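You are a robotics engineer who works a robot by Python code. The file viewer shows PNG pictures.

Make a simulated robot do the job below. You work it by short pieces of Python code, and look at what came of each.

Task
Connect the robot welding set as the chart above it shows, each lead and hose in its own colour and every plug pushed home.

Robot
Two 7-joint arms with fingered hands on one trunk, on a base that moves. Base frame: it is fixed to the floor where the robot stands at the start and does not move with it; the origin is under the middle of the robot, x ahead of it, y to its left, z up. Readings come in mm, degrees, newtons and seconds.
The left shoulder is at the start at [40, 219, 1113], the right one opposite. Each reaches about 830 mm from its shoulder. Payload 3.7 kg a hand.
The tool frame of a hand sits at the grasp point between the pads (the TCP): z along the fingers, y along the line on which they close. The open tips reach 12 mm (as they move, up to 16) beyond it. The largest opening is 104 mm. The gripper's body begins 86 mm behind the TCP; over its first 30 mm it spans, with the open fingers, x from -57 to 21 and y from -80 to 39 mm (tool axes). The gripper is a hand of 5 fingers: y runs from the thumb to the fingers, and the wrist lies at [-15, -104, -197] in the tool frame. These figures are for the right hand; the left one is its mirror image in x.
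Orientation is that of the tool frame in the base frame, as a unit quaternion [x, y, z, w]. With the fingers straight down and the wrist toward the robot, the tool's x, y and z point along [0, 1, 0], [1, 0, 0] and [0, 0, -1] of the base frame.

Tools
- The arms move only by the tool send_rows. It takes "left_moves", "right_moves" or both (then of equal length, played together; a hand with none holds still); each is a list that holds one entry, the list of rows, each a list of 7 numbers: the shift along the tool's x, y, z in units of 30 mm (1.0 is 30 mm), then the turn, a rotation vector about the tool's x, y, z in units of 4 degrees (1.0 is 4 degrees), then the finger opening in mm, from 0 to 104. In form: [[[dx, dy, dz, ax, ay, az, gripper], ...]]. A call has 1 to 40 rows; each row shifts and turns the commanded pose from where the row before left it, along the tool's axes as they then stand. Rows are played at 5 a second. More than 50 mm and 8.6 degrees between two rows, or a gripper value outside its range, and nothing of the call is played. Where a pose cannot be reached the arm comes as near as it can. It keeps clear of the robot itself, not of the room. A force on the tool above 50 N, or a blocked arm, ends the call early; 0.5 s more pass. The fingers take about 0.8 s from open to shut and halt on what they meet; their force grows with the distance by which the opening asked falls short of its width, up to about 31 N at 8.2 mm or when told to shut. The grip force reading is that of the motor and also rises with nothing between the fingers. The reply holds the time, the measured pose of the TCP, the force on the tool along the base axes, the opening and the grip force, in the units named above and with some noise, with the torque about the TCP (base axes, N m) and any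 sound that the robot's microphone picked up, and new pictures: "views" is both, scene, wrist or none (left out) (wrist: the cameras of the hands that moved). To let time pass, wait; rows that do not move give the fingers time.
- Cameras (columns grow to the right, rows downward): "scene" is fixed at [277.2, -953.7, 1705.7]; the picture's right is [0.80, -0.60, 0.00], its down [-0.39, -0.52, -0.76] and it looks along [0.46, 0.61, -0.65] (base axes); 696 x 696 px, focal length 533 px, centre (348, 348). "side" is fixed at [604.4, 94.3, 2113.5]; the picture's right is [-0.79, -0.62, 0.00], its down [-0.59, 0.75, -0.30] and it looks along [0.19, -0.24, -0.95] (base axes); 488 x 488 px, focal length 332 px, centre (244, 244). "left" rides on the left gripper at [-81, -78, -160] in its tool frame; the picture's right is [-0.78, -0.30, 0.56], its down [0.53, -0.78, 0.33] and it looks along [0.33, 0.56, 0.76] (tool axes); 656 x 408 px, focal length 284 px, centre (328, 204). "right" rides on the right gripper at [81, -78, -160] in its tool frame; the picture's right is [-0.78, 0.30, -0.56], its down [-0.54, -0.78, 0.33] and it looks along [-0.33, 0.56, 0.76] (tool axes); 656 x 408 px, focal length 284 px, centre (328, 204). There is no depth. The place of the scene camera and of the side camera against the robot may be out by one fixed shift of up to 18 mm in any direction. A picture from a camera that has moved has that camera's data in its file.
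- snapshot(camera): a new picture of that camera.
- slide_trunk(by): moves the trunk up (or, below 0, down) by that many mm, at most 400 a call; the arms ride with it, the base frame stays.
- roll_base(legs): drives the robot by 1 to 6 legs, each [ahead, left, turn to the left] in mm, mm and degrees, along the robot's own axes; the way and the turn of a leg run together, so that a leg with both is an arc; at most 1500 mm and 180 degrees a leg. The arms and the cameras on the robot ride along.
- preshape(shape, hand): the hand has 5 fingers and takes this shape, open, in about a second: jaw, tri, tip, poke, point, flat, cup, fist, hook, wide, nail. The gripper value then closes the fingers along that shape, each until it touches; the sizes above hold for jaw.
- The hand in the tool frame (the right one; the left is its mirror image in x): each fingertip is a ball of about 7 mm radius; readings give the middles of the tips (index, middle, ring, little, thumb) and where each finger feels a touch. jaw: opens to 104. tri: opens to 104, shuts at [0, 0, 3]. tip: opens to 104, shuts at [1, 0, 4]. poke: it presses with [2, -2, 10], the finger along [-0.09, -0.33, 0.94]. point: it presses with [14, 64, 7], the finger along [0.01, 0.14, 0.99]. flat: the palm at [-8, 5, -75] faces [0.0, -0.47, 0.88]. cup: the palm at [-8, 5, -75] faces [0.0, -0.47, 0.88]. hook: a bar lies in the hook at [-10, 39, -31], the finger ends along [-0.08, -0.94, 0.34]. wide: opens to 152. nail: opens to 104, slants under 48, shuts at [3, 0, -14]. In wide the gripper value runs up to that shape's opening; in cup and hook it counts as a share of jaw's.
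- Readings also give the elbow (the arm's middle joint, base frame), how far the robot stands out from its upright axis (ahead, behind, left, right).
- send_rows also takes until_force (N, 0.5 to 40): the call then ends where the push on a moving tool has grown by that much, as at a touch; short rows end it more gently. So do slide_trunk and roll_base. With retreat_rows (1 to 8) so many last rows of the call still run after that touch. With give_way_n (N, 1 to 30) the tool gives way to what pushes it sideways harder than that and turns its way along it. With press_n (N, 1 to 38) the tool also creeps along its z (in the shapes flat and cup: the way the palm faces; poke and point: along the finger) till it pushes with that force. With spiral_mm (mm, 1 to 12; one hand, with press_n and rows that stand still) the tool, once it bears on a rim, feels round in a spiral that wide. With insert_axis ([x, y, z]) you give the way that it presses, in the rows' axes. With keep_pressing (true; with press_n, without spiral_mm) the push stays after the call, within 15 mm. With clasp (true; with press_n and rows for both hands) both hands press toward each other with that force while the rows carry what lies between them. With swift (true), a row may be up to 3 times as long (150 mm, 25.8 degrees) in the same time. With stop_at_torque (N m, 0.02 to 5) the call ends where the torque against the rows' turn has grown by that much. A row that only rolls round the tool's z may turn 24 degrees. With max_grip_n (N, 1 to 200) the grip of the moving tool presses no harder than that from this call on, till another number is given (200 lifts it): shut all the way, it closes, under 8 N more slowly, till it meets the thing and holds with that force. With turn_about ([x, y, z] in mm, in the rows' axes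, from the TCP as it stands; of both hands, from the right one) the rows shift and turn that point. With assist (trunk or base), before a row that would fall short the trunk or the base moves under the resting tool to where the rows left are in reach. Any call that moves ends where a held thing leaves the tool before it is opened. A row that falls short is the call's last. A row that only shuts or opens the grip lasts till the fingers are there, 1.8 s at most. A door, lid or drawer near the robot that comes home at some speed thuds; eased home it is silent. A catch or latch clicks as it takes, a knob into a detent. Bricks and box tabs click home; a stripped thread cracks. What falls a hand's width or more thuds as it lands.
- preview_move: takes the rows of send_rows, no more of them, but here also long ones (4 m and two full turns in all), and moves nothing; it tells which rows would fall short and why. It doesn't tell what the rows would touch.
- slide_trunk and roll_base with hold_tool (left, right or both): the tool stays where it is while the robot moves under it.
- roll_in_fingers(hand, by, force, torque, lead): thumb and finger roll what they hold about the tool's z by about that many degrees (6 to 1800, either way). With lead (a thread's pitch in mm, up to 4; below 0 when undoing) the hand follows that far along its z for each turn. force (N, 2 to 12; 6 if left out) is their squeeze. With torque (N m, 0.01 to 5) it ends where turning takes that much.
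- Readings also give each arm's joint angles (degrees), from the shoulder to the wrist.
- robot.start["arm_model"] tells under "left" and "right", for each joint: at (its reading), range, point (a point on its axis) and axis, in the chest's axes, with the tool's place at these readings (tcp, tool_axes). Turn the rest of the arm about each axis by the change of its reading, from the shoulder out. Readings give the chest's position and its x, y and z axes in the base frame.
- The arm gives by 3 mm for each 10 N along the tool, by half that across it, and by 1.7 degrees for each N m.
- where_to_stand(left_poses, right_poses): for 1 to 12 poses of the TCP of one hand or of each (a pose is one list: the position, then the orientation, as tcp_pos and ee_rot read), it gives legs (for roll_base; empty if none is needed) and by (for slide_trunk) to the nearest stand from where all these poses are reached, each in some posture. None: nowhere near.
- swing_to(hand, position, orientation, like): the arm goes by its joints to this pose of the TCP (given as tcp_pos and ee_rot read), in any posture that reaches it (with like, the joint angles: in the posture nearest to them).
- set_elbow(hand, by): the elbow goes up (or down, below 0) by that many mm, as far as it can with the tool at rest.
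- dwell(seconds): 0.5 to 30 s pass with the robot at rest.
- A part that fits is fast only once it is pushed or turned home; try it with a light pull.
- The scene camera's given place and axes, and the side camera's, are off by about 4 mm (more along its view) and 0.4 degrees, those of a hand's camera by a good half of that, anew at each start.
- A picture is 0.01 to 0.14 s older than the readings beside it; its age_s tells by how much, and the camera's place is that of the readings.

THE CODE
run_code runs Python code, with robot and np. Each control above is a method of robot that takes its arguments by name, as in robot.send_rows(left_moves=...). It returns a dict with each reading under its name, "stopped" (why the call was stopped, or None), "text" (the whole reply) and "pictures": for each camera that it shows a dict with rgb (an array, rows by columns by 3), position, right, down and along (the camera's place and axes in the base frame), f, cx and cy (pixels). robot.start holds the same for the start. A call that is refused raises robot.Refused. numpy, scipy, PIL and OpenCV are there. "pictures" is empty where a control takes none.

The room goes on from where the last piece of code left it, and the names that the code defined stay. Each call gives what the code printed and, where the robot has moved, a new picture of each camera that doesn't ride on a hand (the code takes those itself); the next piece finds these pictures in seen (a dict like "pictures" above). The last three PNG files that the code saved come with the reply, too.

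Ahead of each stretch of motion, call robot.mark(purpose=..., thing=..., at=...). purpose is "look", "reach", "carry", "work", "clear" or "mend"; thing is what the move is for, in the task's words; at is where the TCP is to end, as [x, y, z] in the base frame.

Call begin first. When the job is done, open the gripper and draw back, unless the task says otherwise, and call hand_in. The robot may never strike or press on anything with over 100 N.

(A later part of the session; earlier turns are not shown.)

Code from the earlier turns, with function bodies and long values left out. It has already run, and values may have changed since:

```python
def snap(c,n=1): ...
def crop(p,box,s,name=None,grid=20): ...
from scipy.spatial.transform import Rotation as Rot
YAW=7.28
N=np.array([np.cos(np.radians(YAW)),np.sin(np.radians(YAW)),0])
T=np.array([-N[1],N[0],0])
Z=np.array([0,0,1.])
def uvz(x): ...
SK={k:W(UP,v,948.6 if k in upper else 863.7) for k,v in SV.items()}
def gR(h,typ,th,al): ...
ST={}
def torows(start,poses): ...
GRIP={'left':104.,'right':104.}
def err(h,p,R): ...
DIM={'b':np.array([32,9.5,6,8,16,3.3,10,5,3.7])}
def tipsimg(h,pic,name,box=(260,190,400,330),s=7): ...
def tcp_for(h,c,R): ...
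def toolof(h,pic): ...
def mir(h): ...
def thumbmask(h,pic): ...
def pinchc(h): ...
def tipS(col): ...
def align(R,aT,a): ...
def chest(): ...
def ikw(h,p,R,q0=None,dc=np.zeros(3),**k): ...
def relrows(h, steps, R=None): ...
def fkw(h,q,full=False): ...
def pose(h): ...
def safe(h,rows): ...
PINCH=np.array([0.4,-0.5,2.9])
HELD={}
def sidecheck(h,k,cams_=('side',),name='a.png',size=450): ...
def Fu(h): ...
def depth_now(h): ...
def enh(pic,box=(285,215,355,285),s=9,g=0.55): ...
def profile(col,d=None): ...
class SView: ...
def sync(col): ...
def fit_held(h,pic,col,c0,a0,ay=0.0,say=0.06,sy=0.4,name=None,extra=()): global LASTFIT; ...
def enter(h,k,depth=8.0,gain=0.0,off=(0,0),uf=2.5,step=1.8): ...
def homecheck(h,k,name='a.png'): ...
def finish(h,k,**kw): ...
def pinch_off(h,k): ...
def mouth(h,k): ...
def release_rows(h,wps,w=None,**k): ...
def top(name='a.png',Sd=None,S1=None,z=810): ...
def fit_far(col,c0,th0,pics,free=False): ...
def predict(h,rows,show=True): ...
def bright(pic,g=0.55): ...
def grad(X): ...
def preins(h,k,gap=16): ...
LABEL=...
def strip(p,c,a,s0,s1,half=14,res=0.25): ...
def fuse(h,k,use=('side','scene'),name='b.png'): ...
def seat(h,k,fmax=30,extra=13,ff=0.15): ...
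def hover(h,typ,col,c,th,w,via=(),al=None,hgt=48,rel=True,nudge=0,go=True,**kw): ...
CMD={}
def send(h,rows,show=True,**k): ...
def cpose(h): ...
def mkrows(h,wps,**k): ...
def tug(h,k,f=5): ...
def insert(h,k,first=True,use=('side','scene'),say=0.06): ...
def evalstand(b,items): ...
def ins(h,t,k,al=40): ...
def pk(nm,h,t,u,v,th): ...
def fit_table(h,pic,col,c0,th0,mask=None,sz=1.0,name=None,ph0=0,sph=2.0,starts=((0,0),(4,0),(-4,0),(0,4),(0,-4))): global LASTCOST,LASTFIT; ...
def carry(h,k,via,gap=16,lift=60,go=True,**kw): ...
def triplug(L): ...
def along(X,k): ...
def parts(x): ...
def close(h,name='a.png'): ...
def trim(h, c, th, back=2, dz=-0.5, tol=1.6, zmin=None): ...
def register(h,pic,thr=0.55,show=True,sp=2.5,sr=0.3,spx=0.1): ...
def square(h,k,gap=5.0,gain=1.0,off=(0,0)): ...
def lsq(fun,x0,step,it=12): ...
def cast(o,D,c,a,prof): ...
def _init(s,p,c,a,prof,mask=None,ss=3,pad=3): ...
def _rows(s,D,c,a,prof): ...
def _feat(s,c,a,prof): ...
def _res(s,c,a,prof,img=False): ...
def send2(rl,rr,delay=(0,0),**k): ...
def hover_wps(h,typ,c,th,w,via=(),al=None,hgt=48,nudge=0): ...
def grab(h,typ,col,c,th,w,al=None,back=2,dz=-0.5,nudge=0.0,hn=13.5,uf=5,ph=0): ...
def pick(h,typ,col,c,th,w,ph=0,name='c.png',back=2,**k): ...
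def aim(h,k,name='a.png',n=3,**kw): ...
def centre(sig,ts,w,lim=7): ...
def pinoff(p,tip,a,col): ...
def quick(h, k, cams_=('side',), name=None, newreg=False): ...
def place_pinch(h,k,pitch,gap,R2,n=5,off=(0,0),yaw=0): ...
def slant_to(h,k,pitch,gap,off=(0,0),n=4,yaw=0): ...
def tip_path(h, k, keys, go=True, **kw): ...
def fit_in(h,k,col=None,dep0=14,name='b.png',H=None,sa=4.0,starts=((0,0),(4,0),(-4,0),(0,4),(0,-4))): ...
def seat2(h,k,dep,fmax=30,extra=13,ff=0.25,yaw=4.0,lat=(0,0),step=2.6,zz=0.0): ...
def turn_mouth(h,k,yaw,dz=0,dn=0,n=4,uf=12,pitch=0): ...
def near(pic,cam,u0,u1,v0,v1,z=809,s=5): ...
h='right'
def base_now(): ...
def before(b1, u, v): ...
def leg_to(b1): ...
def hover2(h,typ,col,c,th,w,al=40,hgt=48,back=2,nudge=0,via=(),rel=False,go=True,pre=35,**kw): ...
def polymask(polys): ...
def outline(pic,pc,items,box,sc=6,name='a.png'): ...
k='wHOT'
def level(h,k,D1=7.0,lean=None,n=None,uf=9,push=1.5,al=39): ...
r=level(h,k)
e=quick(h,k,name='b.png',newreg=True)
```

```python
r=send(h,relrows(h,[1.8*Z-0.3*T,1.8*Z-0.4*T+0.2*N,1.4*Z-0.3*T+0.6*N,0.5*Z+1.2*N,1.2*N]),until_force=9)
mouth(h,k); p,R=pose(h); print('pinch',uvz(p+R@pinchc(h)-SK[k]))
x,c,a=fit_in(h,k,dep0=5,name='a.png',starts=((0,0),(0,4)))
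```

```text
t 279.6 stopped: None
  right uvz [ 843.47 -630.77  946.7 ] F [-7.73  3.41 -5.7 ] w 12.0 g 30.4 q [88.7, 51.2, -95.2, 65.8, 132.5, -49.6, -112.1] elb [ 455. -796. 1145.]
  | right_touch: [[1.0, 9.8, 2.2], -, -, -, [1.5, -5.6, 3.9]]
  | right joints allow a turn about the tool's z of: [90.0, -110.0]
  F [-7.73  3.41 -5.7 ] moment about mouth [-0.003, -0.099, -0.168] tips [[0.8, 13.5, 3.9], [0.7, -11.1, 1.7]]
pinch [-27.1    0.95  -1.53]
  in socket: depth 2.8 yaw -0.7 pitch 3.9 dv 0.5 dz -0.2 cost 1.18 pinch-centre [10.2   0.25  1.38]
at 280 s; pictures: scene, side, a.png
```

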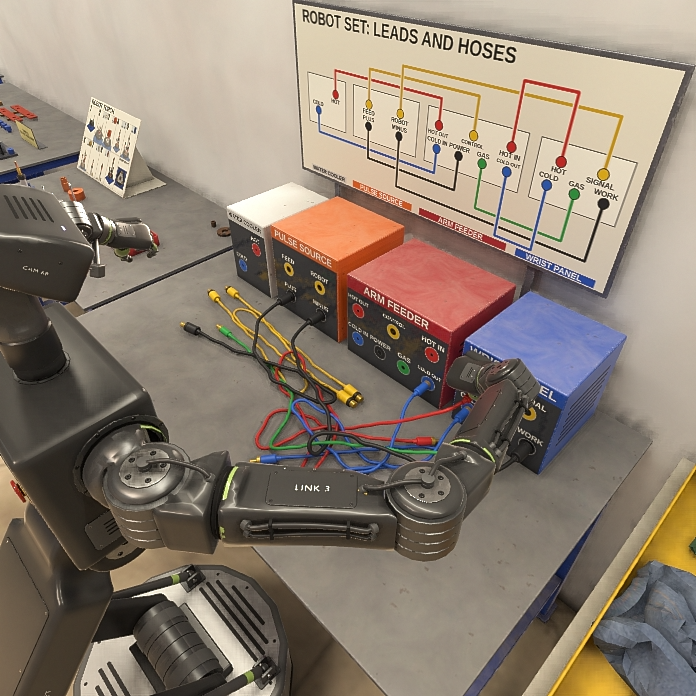

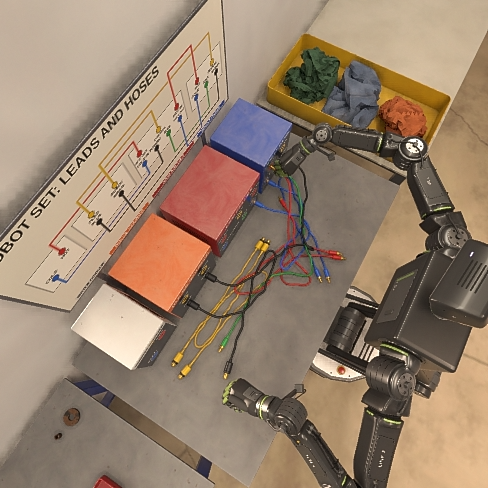

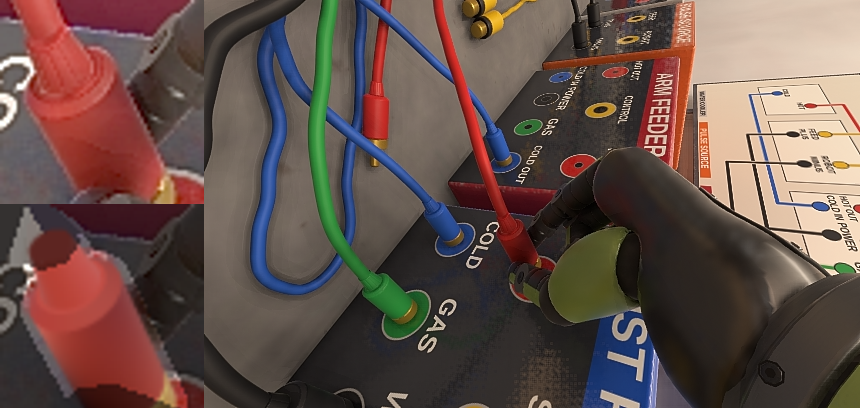

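```python
def about_pinch(h,steps,**kw):
    # steps: cumulative (du,dv,dz,yaw,lean)
    p,R=pose(h); pin=pinchc(h); poses=[]
    for du,dv,dz,yw,ln in steps:
        Rk=Rot.from_rotvec(np.radians(yw)*Z).as_matrix()@Rot.from_rotvec(-np.radians(ln)*T).as_matrix()@R
        poses.append((p+R@pin+du*N+dv*T+dz*Z-Rk@pin,Rk,0))
    return send(h,torows((p,R),poses),**kw)
r=about_pinch(h,[(0,0,0.3,1.5,-1.5),(0.3,0,0.5,3,-3),(1.2,0,0.6,4,-4),(2.5,0,0.6,4.5,-4),(4,0,0.6,4.5,-4)],until_force=10)
mouth(h,k); p,R=pose(h); print('pinch',uvz(p+R@pinchc(h)-SK[k]))
x,c,a=fit_in(h,k,dep0=6,name='a.png',starts=((0,0),))
```

```text
t 285.1 stopped: None
  right uvz [ 850.1  -632.52  949.1 ] F [-6.55  3.16 -4.7 ] w 12.1 g 30.6 q [88.7, 46.2, -93.8, 55.4, 134.7, -60.0, -116.2] elb [ 478. -777. 1146.]
  | right_touch: [[0.4, 10.3, 2.8], -, -, -, [0.0, -5.6, 2.7]]
  | right joints allow a turn about the tool's z of: [90.0, -80.0]
  F [-6.55  3.16 -4.7 ] moment about mouth [0.036, -0.092, -0.177] tips [[0.8, 13.5, 3.9], [-0.2, -11.3, 2.1]]
pinch [-22.58  -0.44  -0.28]
  in socket: depth 5.7 yaw 0.4 pitch 3.0 dv 0.1 dz -0.1 cost 0.90 pinch-centre [12.77 -0.1   2.61]
at 285 s; pictures: scene, side, a.png
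```

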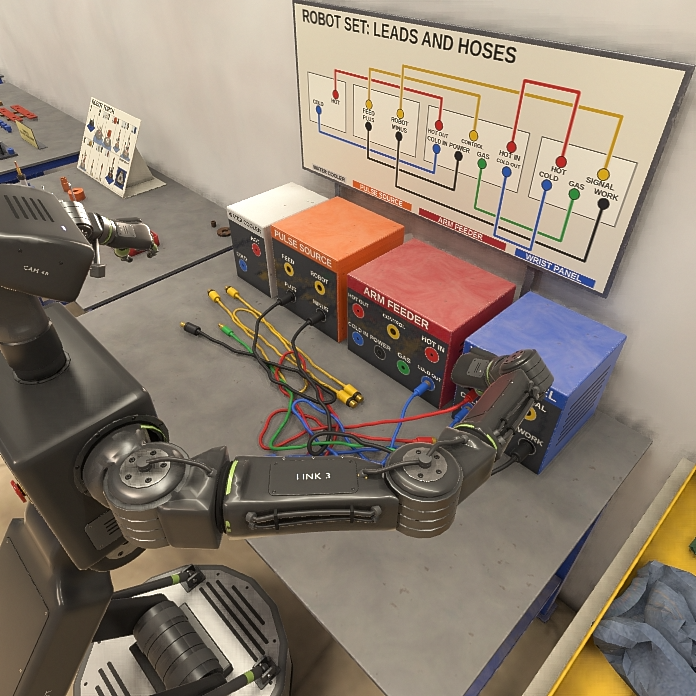

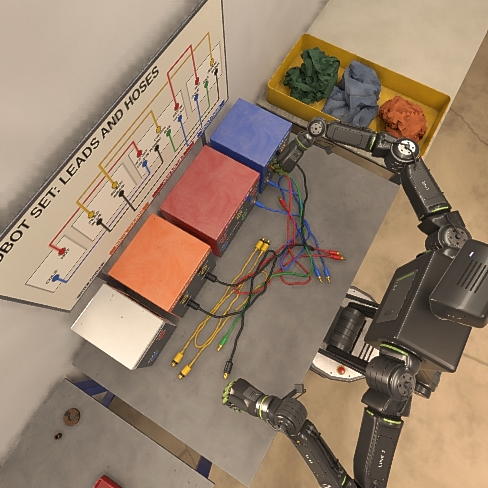

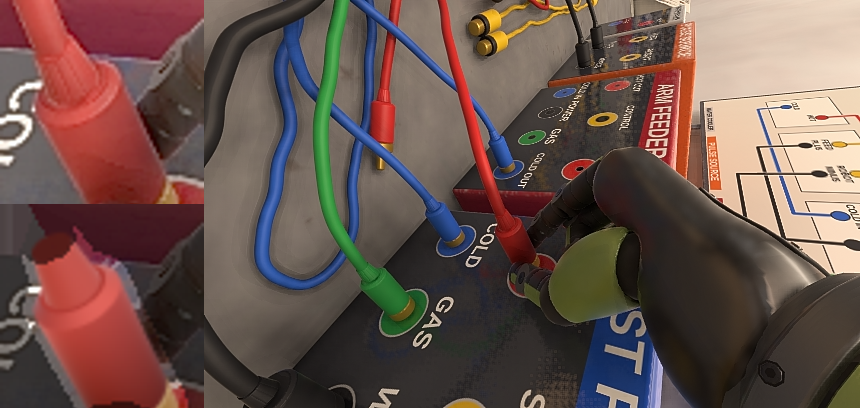

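```python
robot.mark(purpose="work",thing="push plug into "+LABEL[k],at=list(SK[k]-14*N))
st=[(2.5*(i+1),-0.15*max(0,i-2),0.15*(i+1),0.5*max(0,i-3),min(6,1.2*(i+1))) for i in range(7)]
r=about_pinch(h,st,until_force=26); ok='snap' in r['text']
mouth(h,k); p,R=pose(h); print('pinch',uvz(p+R@pinchc(h)-SK[k]),ok)
x,c,a=fit_in(h,k,dep0=13,name='a.png',starts=((0,0),))
```

```text
t 286.7 stopped: stopped in row 5 (right hand): the held thing left the tool; the commanded pose is now the measured one
  right uvz [ 859.76 -635.07  953.8 ] F [-0.45 -0.35 -0.5 ] w 10.3 g 29.4 q [87.7, 46.9, -92.1, 56.4, 134.1, -56.9, -118.7] elb [ 471. -778. 1142.]
  | right joints allow a turn about the tool's z of: [90.0, -90.0]
  | stopped in row 5 (right hand): the held thing left the tool; the commanded pose is now the measured one
  F [-0.45 -0.35 -0.5 ] moment about mouth [-0.036, -0.015, 0.023] tips [[6.4, -16.4, -9.1], [-2.8, 12.4, -6.5]]
pinch [-18.6   -6.75  12.75] False
  in socket: depth 13.3 yaw -0.8 pitch 3.4 dv 0.6 dz -0.0 cost 1.33 pinch-centre [ 8.58 -7.28 14.23]
at 287 s; pictures: scene, side, a.png
```

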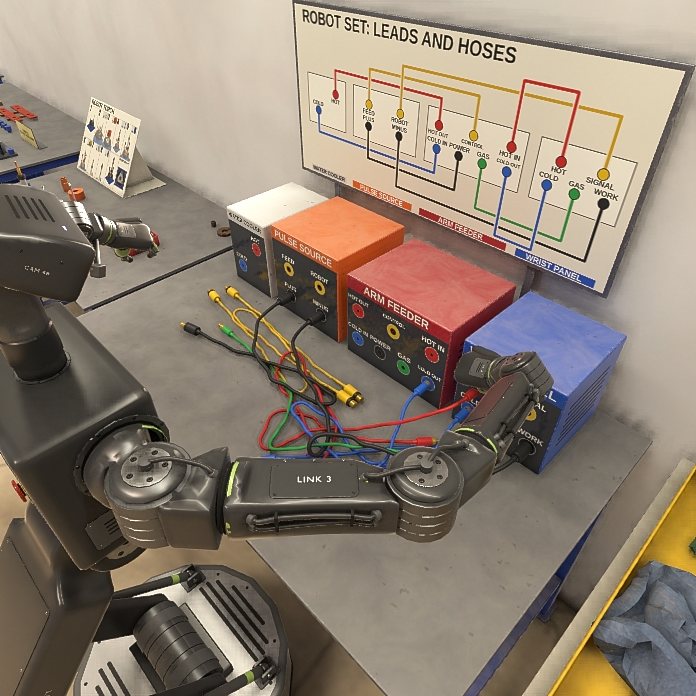

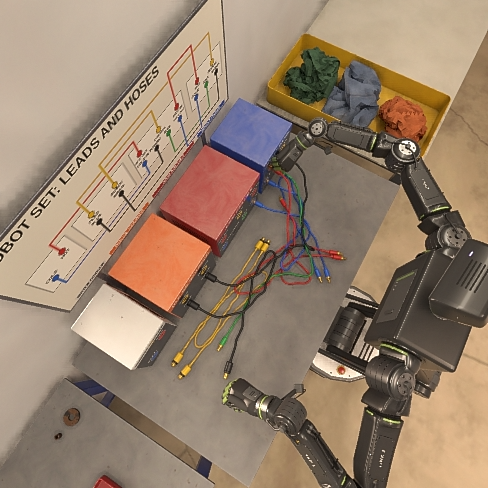

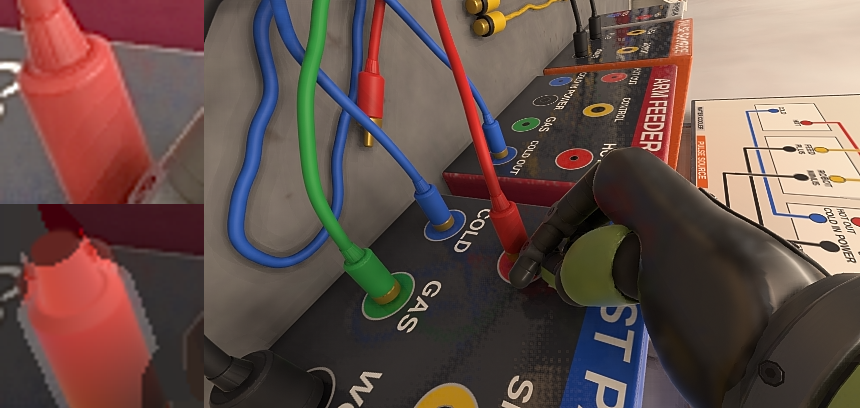

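```python
robot.mark(purpose="mend",thing="grip the red plug anew in the wrist HOT socket",at=list(SK[k]-30*N))
CMD[h]=None
rows=relrows(h,[7*Z-6*N,5*Z-7*N+2*T,-4*N+2*T]); rows[1][6]=26.; rows[2][6]=26.
rows+=[[0,0,0,0,0,0,26.]]
r=send(h,rows); print(np.array(ST[h+'_fingertips'])[[0,4]])
x,c,a=fit_in(h,k,dep0=13,name='a.png'); p,R=pose(h); print('nominal pinch - centre',uvz(p+R@PINCH-c),'axes',uvz(R[:,1]),uvz(R[:,2]))
```

```text
t 288.9 stopped: None
  right uvz [ 842.6  -628.14  966.3 ] F [ 0.8  0.7 -0.1] w 28.1 g 0.1 q [89.5, 50.6, -92.5, 64.3, 131.9, -55.1, -114.1] elb [ 458. -793. 1150.]
  | right joints allow a turn about the tool's z of: [90.0, -100.0]
[[ -0.4  20.3   4.6]
 [  1.1 -21.5   2.6]]
  in socket: depth 14.6 yaw 0.7 pitch -0.2 dv 0.5 dz -0.4 cost 1.31 pinch-centre [-2.27  1.8  17.89]
nominal pinch - centre [-2.76  1.84 18.4 ] axes [-0.16  0.99 -0.04] [ 0.62  0.07 -0.78]
at 289 s; pictures: scene, side, a.png
```

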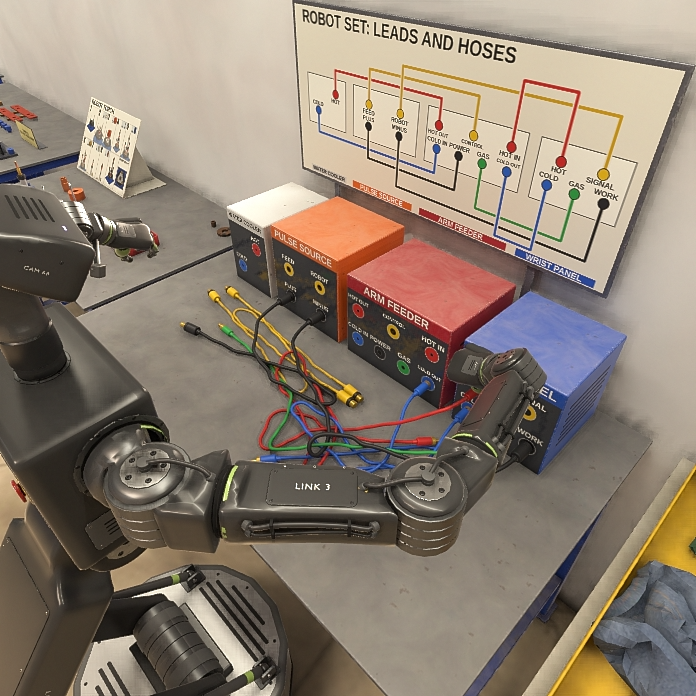

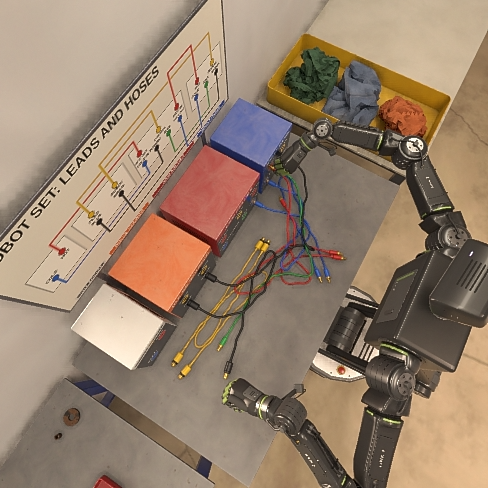

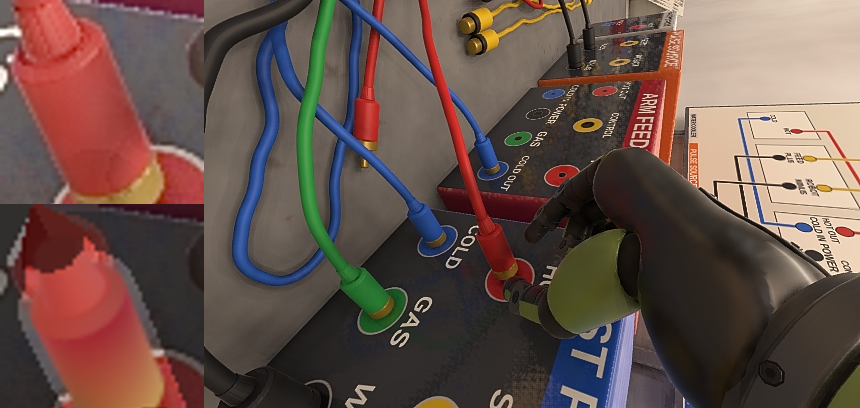

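```python
def regrip(h,k,c,back=4,dz=-1.0,al=40,yaw=2,w=26):
    p,R=pose(h); sg=np.sign(R[:,1]@T); Rg=gR(h,HELD[h]['typ'],YAW+sg*yaw,al); pt=tcp_for(h,c-back*N+dz*Z,Rg); CMD[h]=None
    r=send(h,mkrows(h,[(pt,Rg,w)],vmax=6,ease=1),until_force=5,show=False); print('  at grip',r['stopped']); err(h,pt,Rg)
    p,R=pose(h); e=uvz(pt-p)
    rows=relrows(h,[e[1]*T+e[2]*Z]) if np.hypot(e[1],e[2])>1.8 else []
    r=send(h,rows+[[0,0,0,0,0,0,0.]]); mouth(h,k)
    x,c,a=fit_in(h,k,dep0=13,starts=((0,0),)); p,R=pose(h); d=HELD[h]; d.update(cT=R.T@(c-p),aT=R.T@a,cT0=R.T@(c-p)); d['tipT']=d['cT']+tipS(d['col'])*d['aT']; d['S']=SK[k]; return x
x=regrip(h,k,c)
```

```text
at grip None
  err uvz [-0.96  0.21 -0.7 ] rot [ 0.21 -0.11 -0.02]
t 292.2 stopped: None
  right uvz [ 840.98 -630.55  947.1 ] F [ 0.27 -2.66 -0.3 ] w 14.9 g 31.1 q [86.6, 54.0, -93.1, 71.0, 129.9, -44.1, -107.8] elb [ 444. -804. 1137.]
  | left_mean force: [0.01, -0.11, -0.15]
  | right_mean force: [0.18, -0.34, 0.02]
  | right_touch: [[0.8, 12.6, 2.3], -, -, -, [0.3, -4.3, 2.8]]
  | right joints allow a turn about the tool's z of: [90.0, -120.0]
  F [ 0.27 -2.66 -0.3 ] moment about mouth [-0.04, 0.006, 0.029] tips [[1.8, 15.6, 2.6], [0.3, -8.7, 2.1]]
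  in socket: depth 10.2 yaw -3.2 pitch 2.7 dv 0.5 dz -0.3 cost 1.09 pinch-centre [ 0.07  1.25 -0.48]
at 292 s; pictures: scene, side, b.png
```

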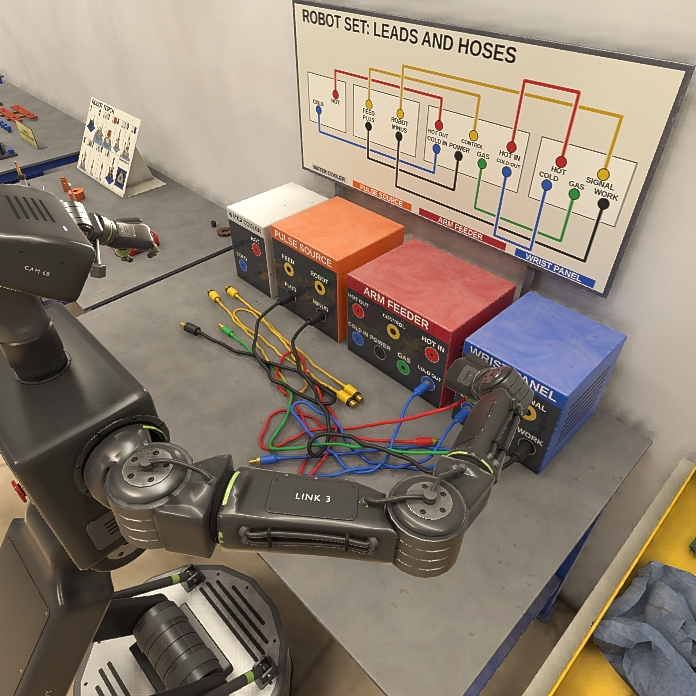

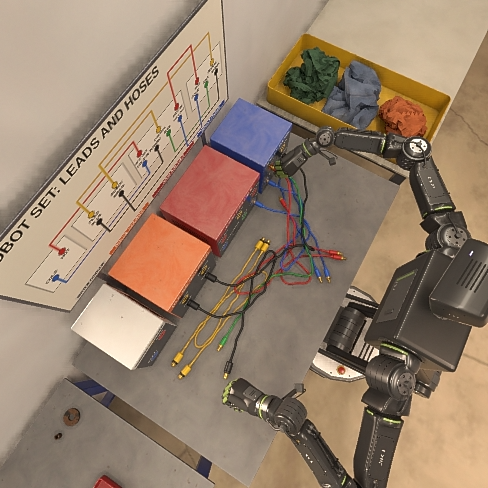

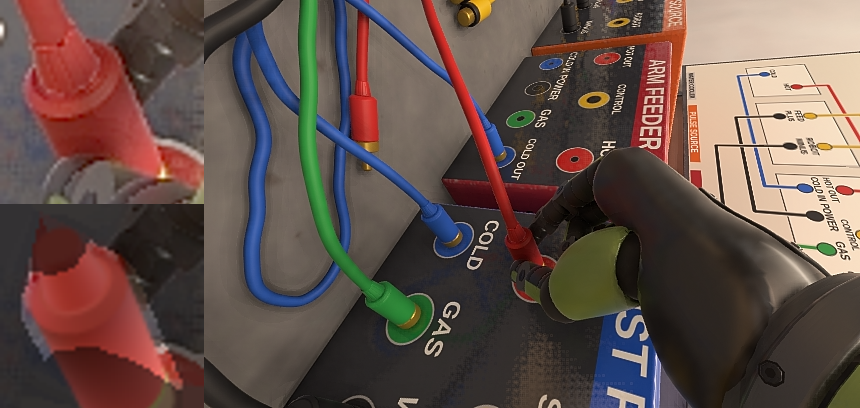

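```python
robot.mark(purpose="work",thing="push plug into "+LABEL[k],at=list(SK[k]-24*N))
r,ok=seat2(h,k,10.0,fmax=32,lat=(-1.5,0),yaw=8,ff=0.25,zz=0.5)
print('snap',ok)
if ok: r,dep=tug(h,k)
x,c,a=fit_in(h,k,dep0=14,starts=((0,0),))
```

```text
t 294.3 stopped: None
  right uvz [ 850.77 -634.42  948.7 ] F [-20.09   0.55   1.4 ] w 15.6 g 31.3 q [84.2, 47.6, -87.9, 55.9, 135.1, -58.5, -121.4] elb [ 468. -781. 1130.]
  | right_touch: [[1.2, 14.7, 2.5], -, -, -, [7.5, -1.6, 1.7]]
  | right joints allow a turn about the tool's z of: [100.0, -90.0]
  depth/offset by hand pose [18.49  3.61  2.57]
  F [-20.09   0.55   1.4 ] moment about mouth [-0.08, 0.017, 0.176] tips [[0.5, 17.9, 2.9], [7.6, -6.1, 1.0]]
snap False
  in socket: depth 12.7 yaw -1.8 pitch 0.7 dv 0.2 dz -0.1 cost 1.10 pinch-centre [ 3.05  1.62 -1.01]
at 294 s; pictures: scene, side, b.png
```

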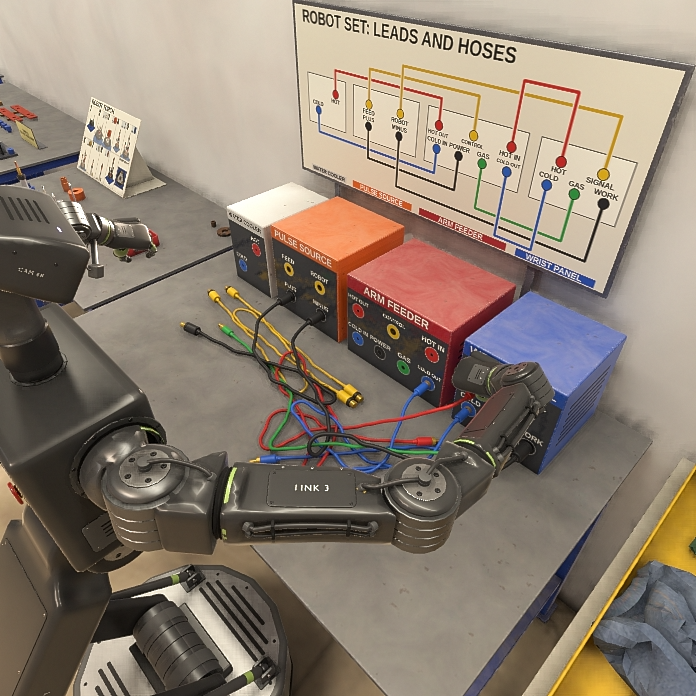

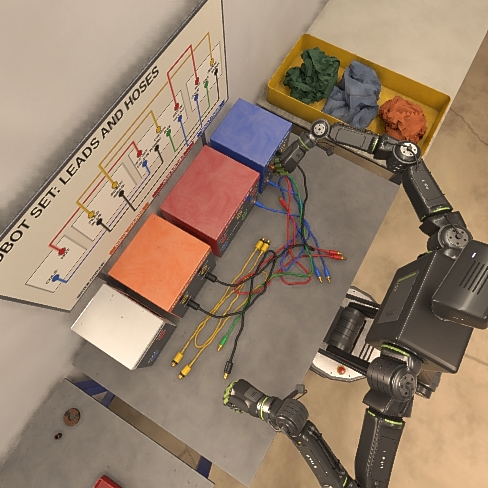

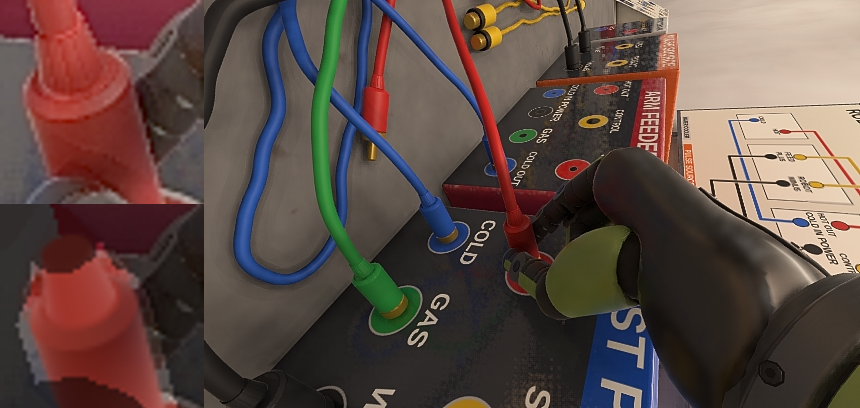

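```python
r,ok=turn_mouth(h,k,5,dz=0.0,dn=4.0,n=4,uf=18)
print('snap',ok)
if ok:
    CMD[h]=None; r,dep=tug(h,k)
x,c,a=fit_in(h,k,dep0=14,starts=((0,0),))
```

```text
t 295.5 stopped: None
  right uvz [ 854.57 -636.22  949.3 ] F [-19.98  -0.98   3.4 ] w 17.0 g 30.5 q [83.8, 43.4, -85.8, 46.4, 136.6, -67.1, -128.9] elb [ 487. -763. 1129.]
  | right_touch: [[0.8, 15.5, 2.8], -, -, -, [8.4, 1.4, 0.5]]
  | right joints allow a turn about the tool's z of: [100.0, -70.0]
  depth/offset by hand pose [22.    4.6   1.95]
  F [-19.98  -0.98   3.4 ] moment about mouth [-0.044, 0.101, 0.198] tips [[-0.4, 19.9, 4.0], [11.3, -2.1, -0.6]]
snap False
  in socket: depth 11.9 yaw -1.4 pitch 0.5 dv 0.3 dz -0.1 cost 1.02 pinch-centre [ 4.93  1.54 -1.42]
at 296 s; pictures: scene, side, b.png
```

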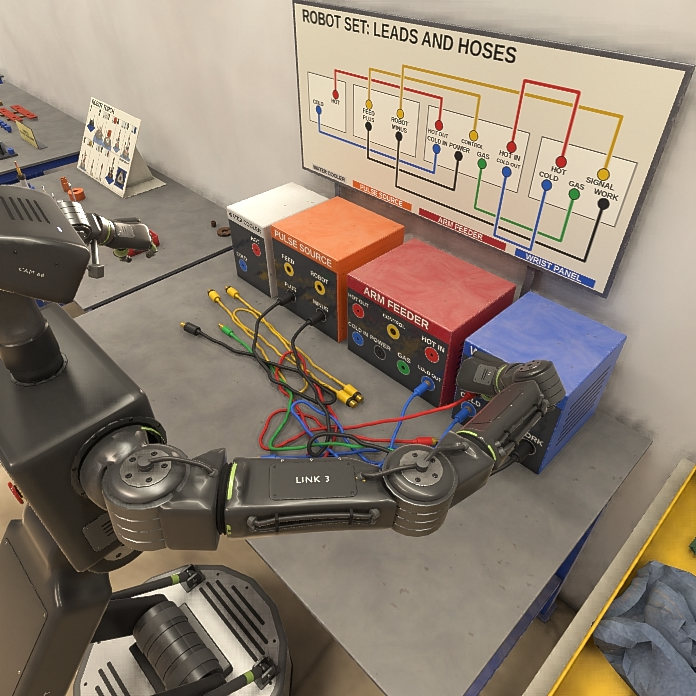

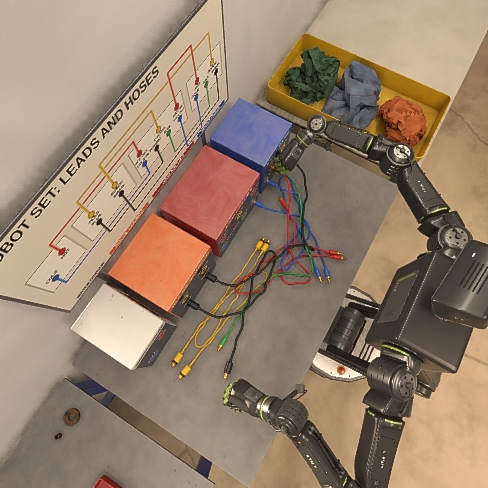

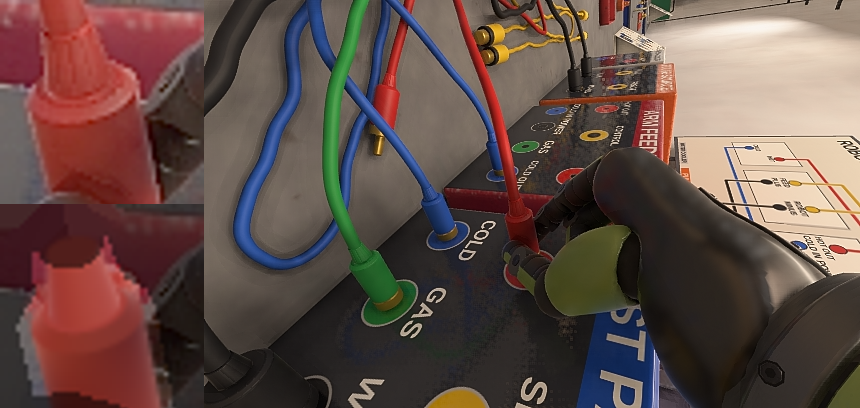

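```python
robot.mark(purpose="mend",thing="grip the red plug behind its shoulder",at=list(SK[k]-52*N))
def to_shoulder(h,k,dep,al=48,yaw=4,w=25,gap=8.0):
    d=HELD[h]; col=d['col']; p,R=pose(h); sg=np.sign(R[:,1]@T); F=uvz(np.array(ST[h+'_contact_force']))
    w=2*DIM[col][1]+7
    un=F[0]*0.55*N+sg*0.2*-F[0]*T*0.5
    GRIP[h]=0; rows=relrows(h,[un*0.5,un*0.5]); rows[1][6]=w; rows+=[[0,0,0,0,0,0,w]]
    r=send(h,rows,show=False); CMD[h]=None
    Rg=gR(h,d['typ'],YAW+sg*yaw,al); rear=SK[k]-(tipS(col)+DIM[col][0]/2-dep)*N
    pt=rear-gap*N-0.5*Z-Rg@(np.array([0.6,2.0,2.9])*mir(h))
    r=send(h,mkrows(h,[(pt,Rg,w)],vmax=9,wmax=5,ease=1),show=False,until_force=6); print('  at shoulder',r['stopped']); err(h,pt,Rg)
    return r
r=to_shoulder(h,k,12.5)
x,c,a=fit_in(h,k,dep0=12.5,starts=((0,0),)); p,R=pose(h); print('nominal pinch - centre',uvz(p+R@PINCH-c))
```

```text
at shoulder None
  err uvz [ 0.8  -0.29 -2.41] rot [-0.21  0.12 -0.45]
  in socket: depth 7.6 yaw -2.3 pitch 2.1 dv 0.3 dz 0.4 cost 1.17 pinch-centre [-23.33   1.95  -3.74]
nominal pinch - centre [-17.97  -4.17  -1.2 ]
at 299 s; pictures: scene, side, b.png
```

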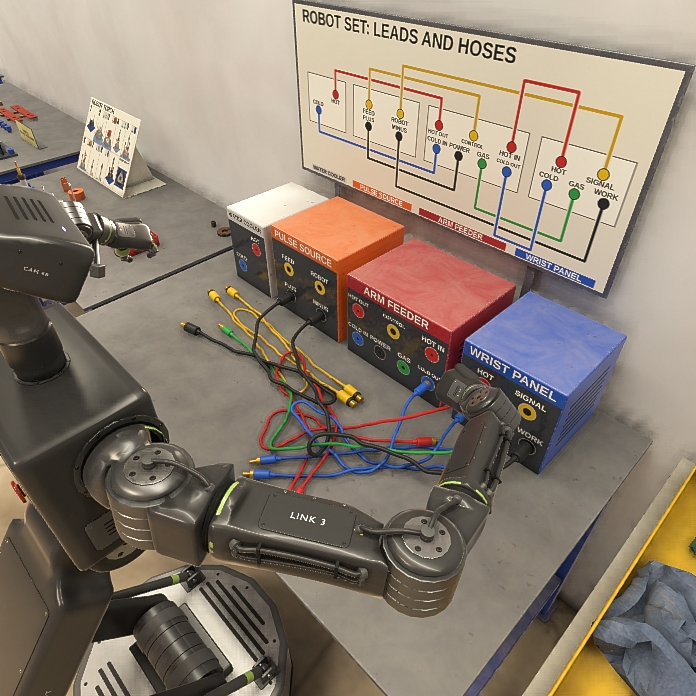

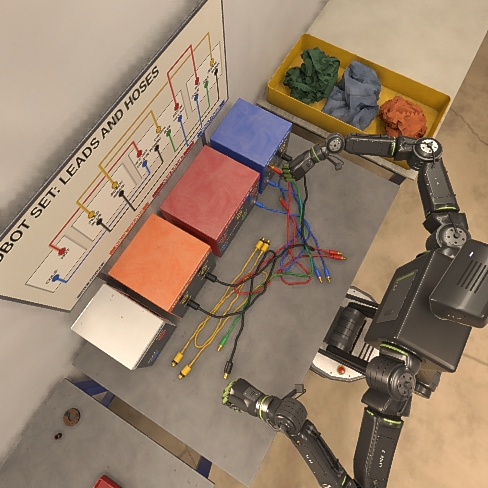

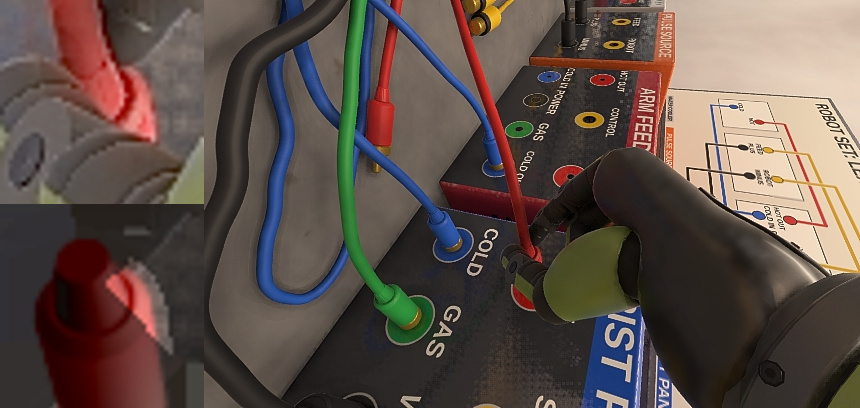

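```python
print(r['text'])
H=snap(h,5); crop(bright(H),(255,190,395,330),6,'c.png',0)
```

```text
time: 299.3
left_tcp_pos: [543.7, 227.4, 1033.6]
left_ee_rot: [0.738, 0.591, 0.254, -0.203]
left_contact_force: [-1.0, -0.1, 0.0]
left_ft_torque: [-0.01, 0.01, 0.02]
left_gripper_width: 30.9
left_grasp_force: 0.1
left_shape: tip
left_fingertips: [[0.4, 22.7, 4.0], [8.5, -3.4, -47.8], [24.9, -6.7, -55.2], [36.3, -7.3, -61.9], [0.5, -23.9, 2.5]]
left_joint angles: [116.8, 108.4, -100.1, 131.1, 59.2, -69.1, -7.8]
left_elbow: [143.9, 204.7, 1113.3]
right_tcp_pos: [892.9, -523.7, 947.6]
right_ee_rot: [-0.087, 0.91, 0.038, 0.404]
right_contact_force: [-0.9, 0.5, 0.8]
right_ft_torque: [-0.01, 0.02, 0.03]
right_gripper_width: 22.0
right_grasp_force: 0.0
right_shape: tip
right_fingertips: [[0.4, 16.9, 2.8], [-8.0, -3.4, -59.4], [-25.2, -4.4, -66.4], [-37.3, -5.5, -70.3], [10.8, -5.0, -1.0]]
right_touch: [[-1.7, 13.5, 6.0], -, -, -, -]
right_joint angles: [83.0, 61.2, -91.0, 81.5, 130.3, -36.2, -114.2]
right_elbow: [513.1, -768.2, 1131.0]
right joints allow a turn about the tool's z of: [360.0, -190.0]
trunk travel left (down, up): [-389.0, 82.0]
robot x, y, heading: [239.6, -310.7, 7.4]
stands out: [631.0, 352.0, 591.0, 548.0]
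chest position: [242.5, -313.6, 1150.5]
chest axes: [[0.9917, 0.1288, -0.0006], [-0.1288, 0.9917, -0.0005], [0.0005, 0.0006, 1.0]]
at 299 s; pictures: c.png
```

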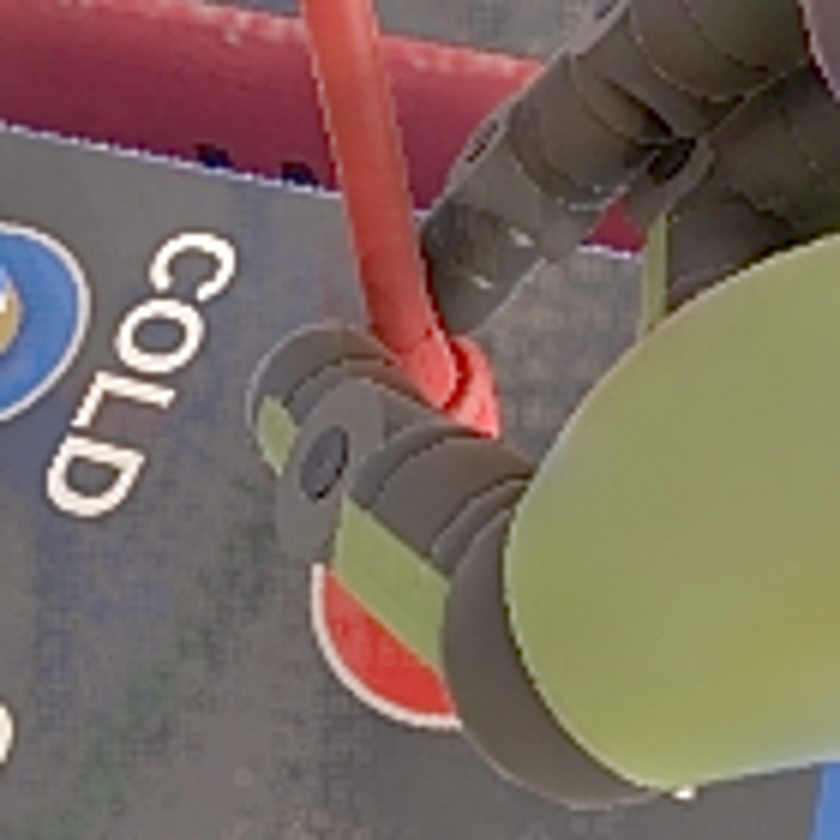

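```python
GRIP[h]=38
r=send(h,relrows(h,[-2*N+1.5*T+0.7*Z,-2.5*N+1.5*T+0.7*Z,0*N])); print(np.array(ST[h+'_fingertips'])[[0,4]])
x,c,a=fit_in(h,k,dep0=11,starts=((0,0),(0,4))); p,R=pose(h); print('nominal pinch - centre',uvz(p+R@PINCH-c))
```

```text
t 301.1 stopped: None
  right uvz [ 813.74 -629.89  948.1 ] F [ 0.41 -0.76  0.3 ] w 39.6 g 0.0 q [83.4, 62.1, -91.4, 83.6, 129.2, -35.4, -112.6] elb [ 407. -836. 1135.]
  | right joints allow a turn about the tool's z of: [360.0, -190.0]
[[  0.8  25.5   3.7]
 [  1.5 -27.4   3.6]]
  in socket: depth 8.4 yaw -5.2 pitch 3.2 dv -0.8 dz 0.1 cost 1.10 pinch-centre [-24.08  -2.47   0.42]
nominal pinch - centre [-24.16  -2.02   1.47]
at 301 s; pictures: scene, side, b.png
```

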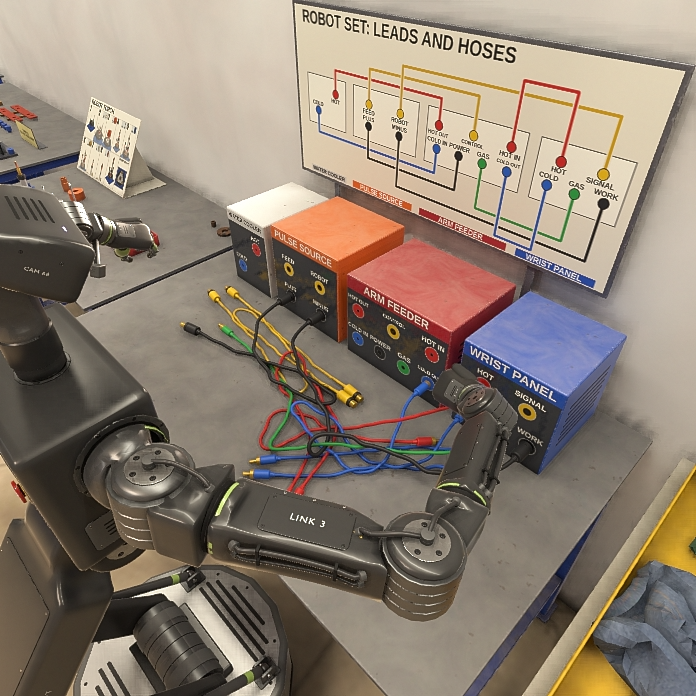

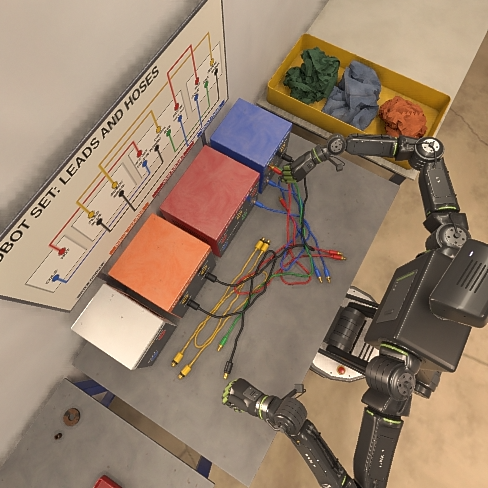

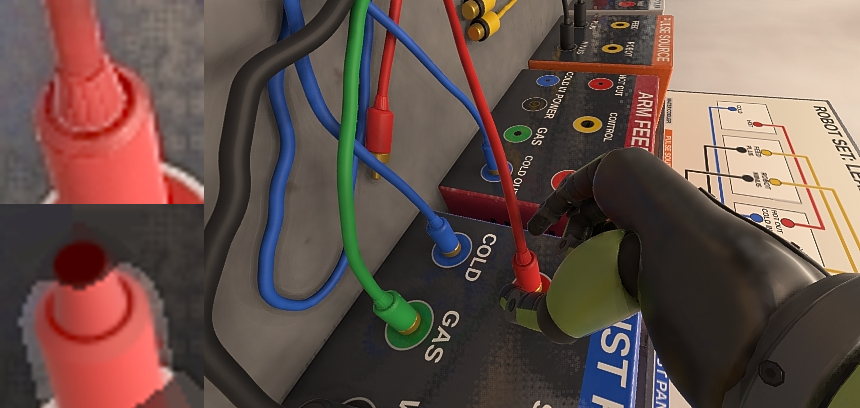

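```python
rows=relrows(h,[-2.8*Z+1.0*T-1.0*N]); rows[0][6]=26.; rows+=[[0,0,0,0,0,0,4.]]
r=send(h,rows); mouth(h,k); p,R=pose(h); print('pinch',uvz(p+R@pinchc(h)-SK[k]))
H=snap(h,5); crop(bright(H),(255,190,395,330),5,'c.png',0)
```

```text
t 303.6 stopped: None
  right uvz [ 814.7  -628.71  945.5 ] F [-0.5   1.58 -0.2 ] w 5.7 g 13.0 q [83.1, 61.9, -91.4, 83.7, 129.1, -35.0, -112.5] elb [ 410. -833. 1130.]
  | right_touch: [[1.2, 3.5, 4.2], -, -, -, [-0.2, -3.9, 4.3]]
  | right joints allow a turn about the tool's z of: [360.0, -190.0]
  F [-0.5   1.58 -0.2 ] moment about mouth [0.0, -0.002, -0.109] tips [[1.2, 8.8, 3.8], [0.7, -10.4, 2.2]]
pinch [-55.77   3.26  -2.69]
at 304 s; pictures: scene, side, c.png
```

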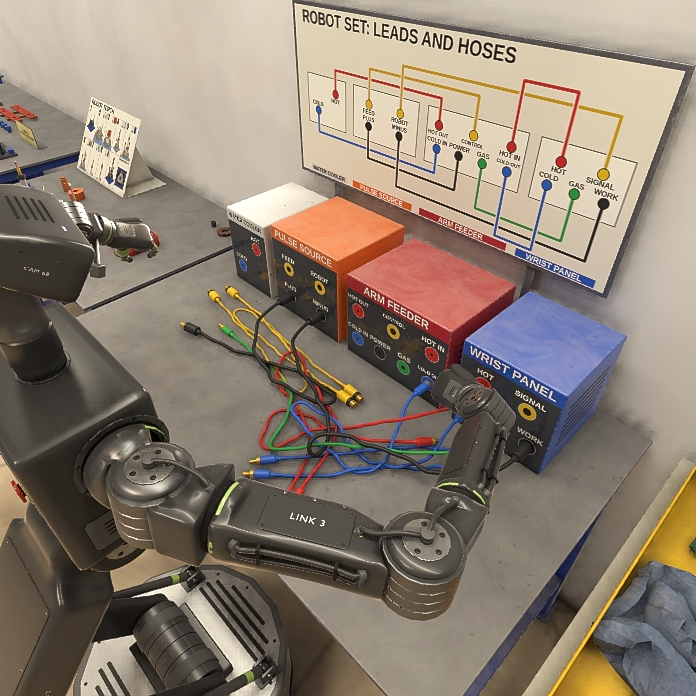

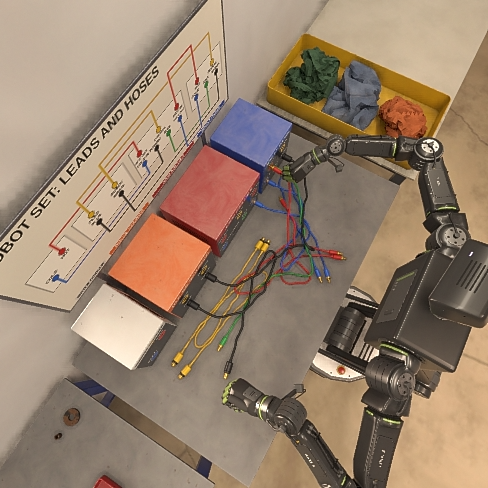

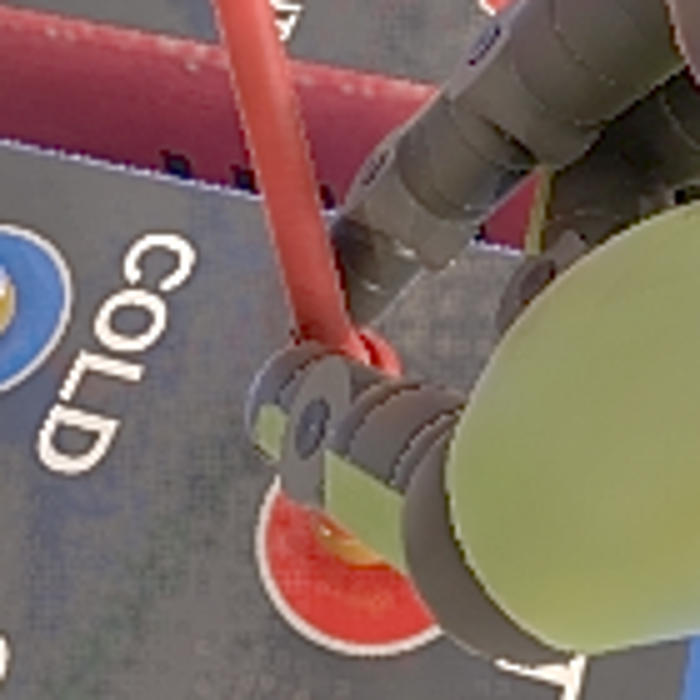

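```python
robot.mark(purpose="work",thing="push plug into "+LABEL[k],at=list(SK[k]-46*N))
st=[(1.0,-1.5,1.3,0,0),(3,-3,2.4,0,0),(5.5,-3.2,2.5,0,0),(8,-3.4,2.5,0.5,0),(10.5,-3.9,2.5,1.3,0),(13,-4.5,2.4,2.2,0),(15.5,-5.2,2.3,3.2,0),(18,-6,2.2,4.2,0),(20.5,-6.7,2.1,5.2,0),(23,-7.4,2,6,0)]
r=about_pinch(h,st,until_force=30); ok='snap' in r['text']
mouth(h,k); p,R=pose(h); print('pinch',uvz(p+R@pinchc(h)-SK[k]),ok)
H=snap(h,5); crop(bright(H),(255,190,395,330),5,'c.png',0)
```

```text
t 305.9 stopped: None
  right uvz [ 821.86 -633.45  947.5 ] F [-24.95   5.1    0.2 ] w 2.9 g 31.3 q [80.8, 57.4, -87.3, 72.3, 136.2, -46.6, -124.5] elb [ 427. -818. 1125.]
  | right_touch: [[-0.1, 5.8, 5.3], -, -, -, [-0.7, -4.5, 5.1]]
  | right joints allow a turn about the tool's z of: [110.0, -180.0]
  | heard: snap
  F [-24.95   5.1    0.2 ] moment about mouth [0.046, 0.078, -0.333] tips [[1.4, 10.0, 4.0], [0.1, -7.3, 1.6]]
pinch [-47.05  -1.44  -1.03] True
at 306 s; pictures: scene, side, c.png
```

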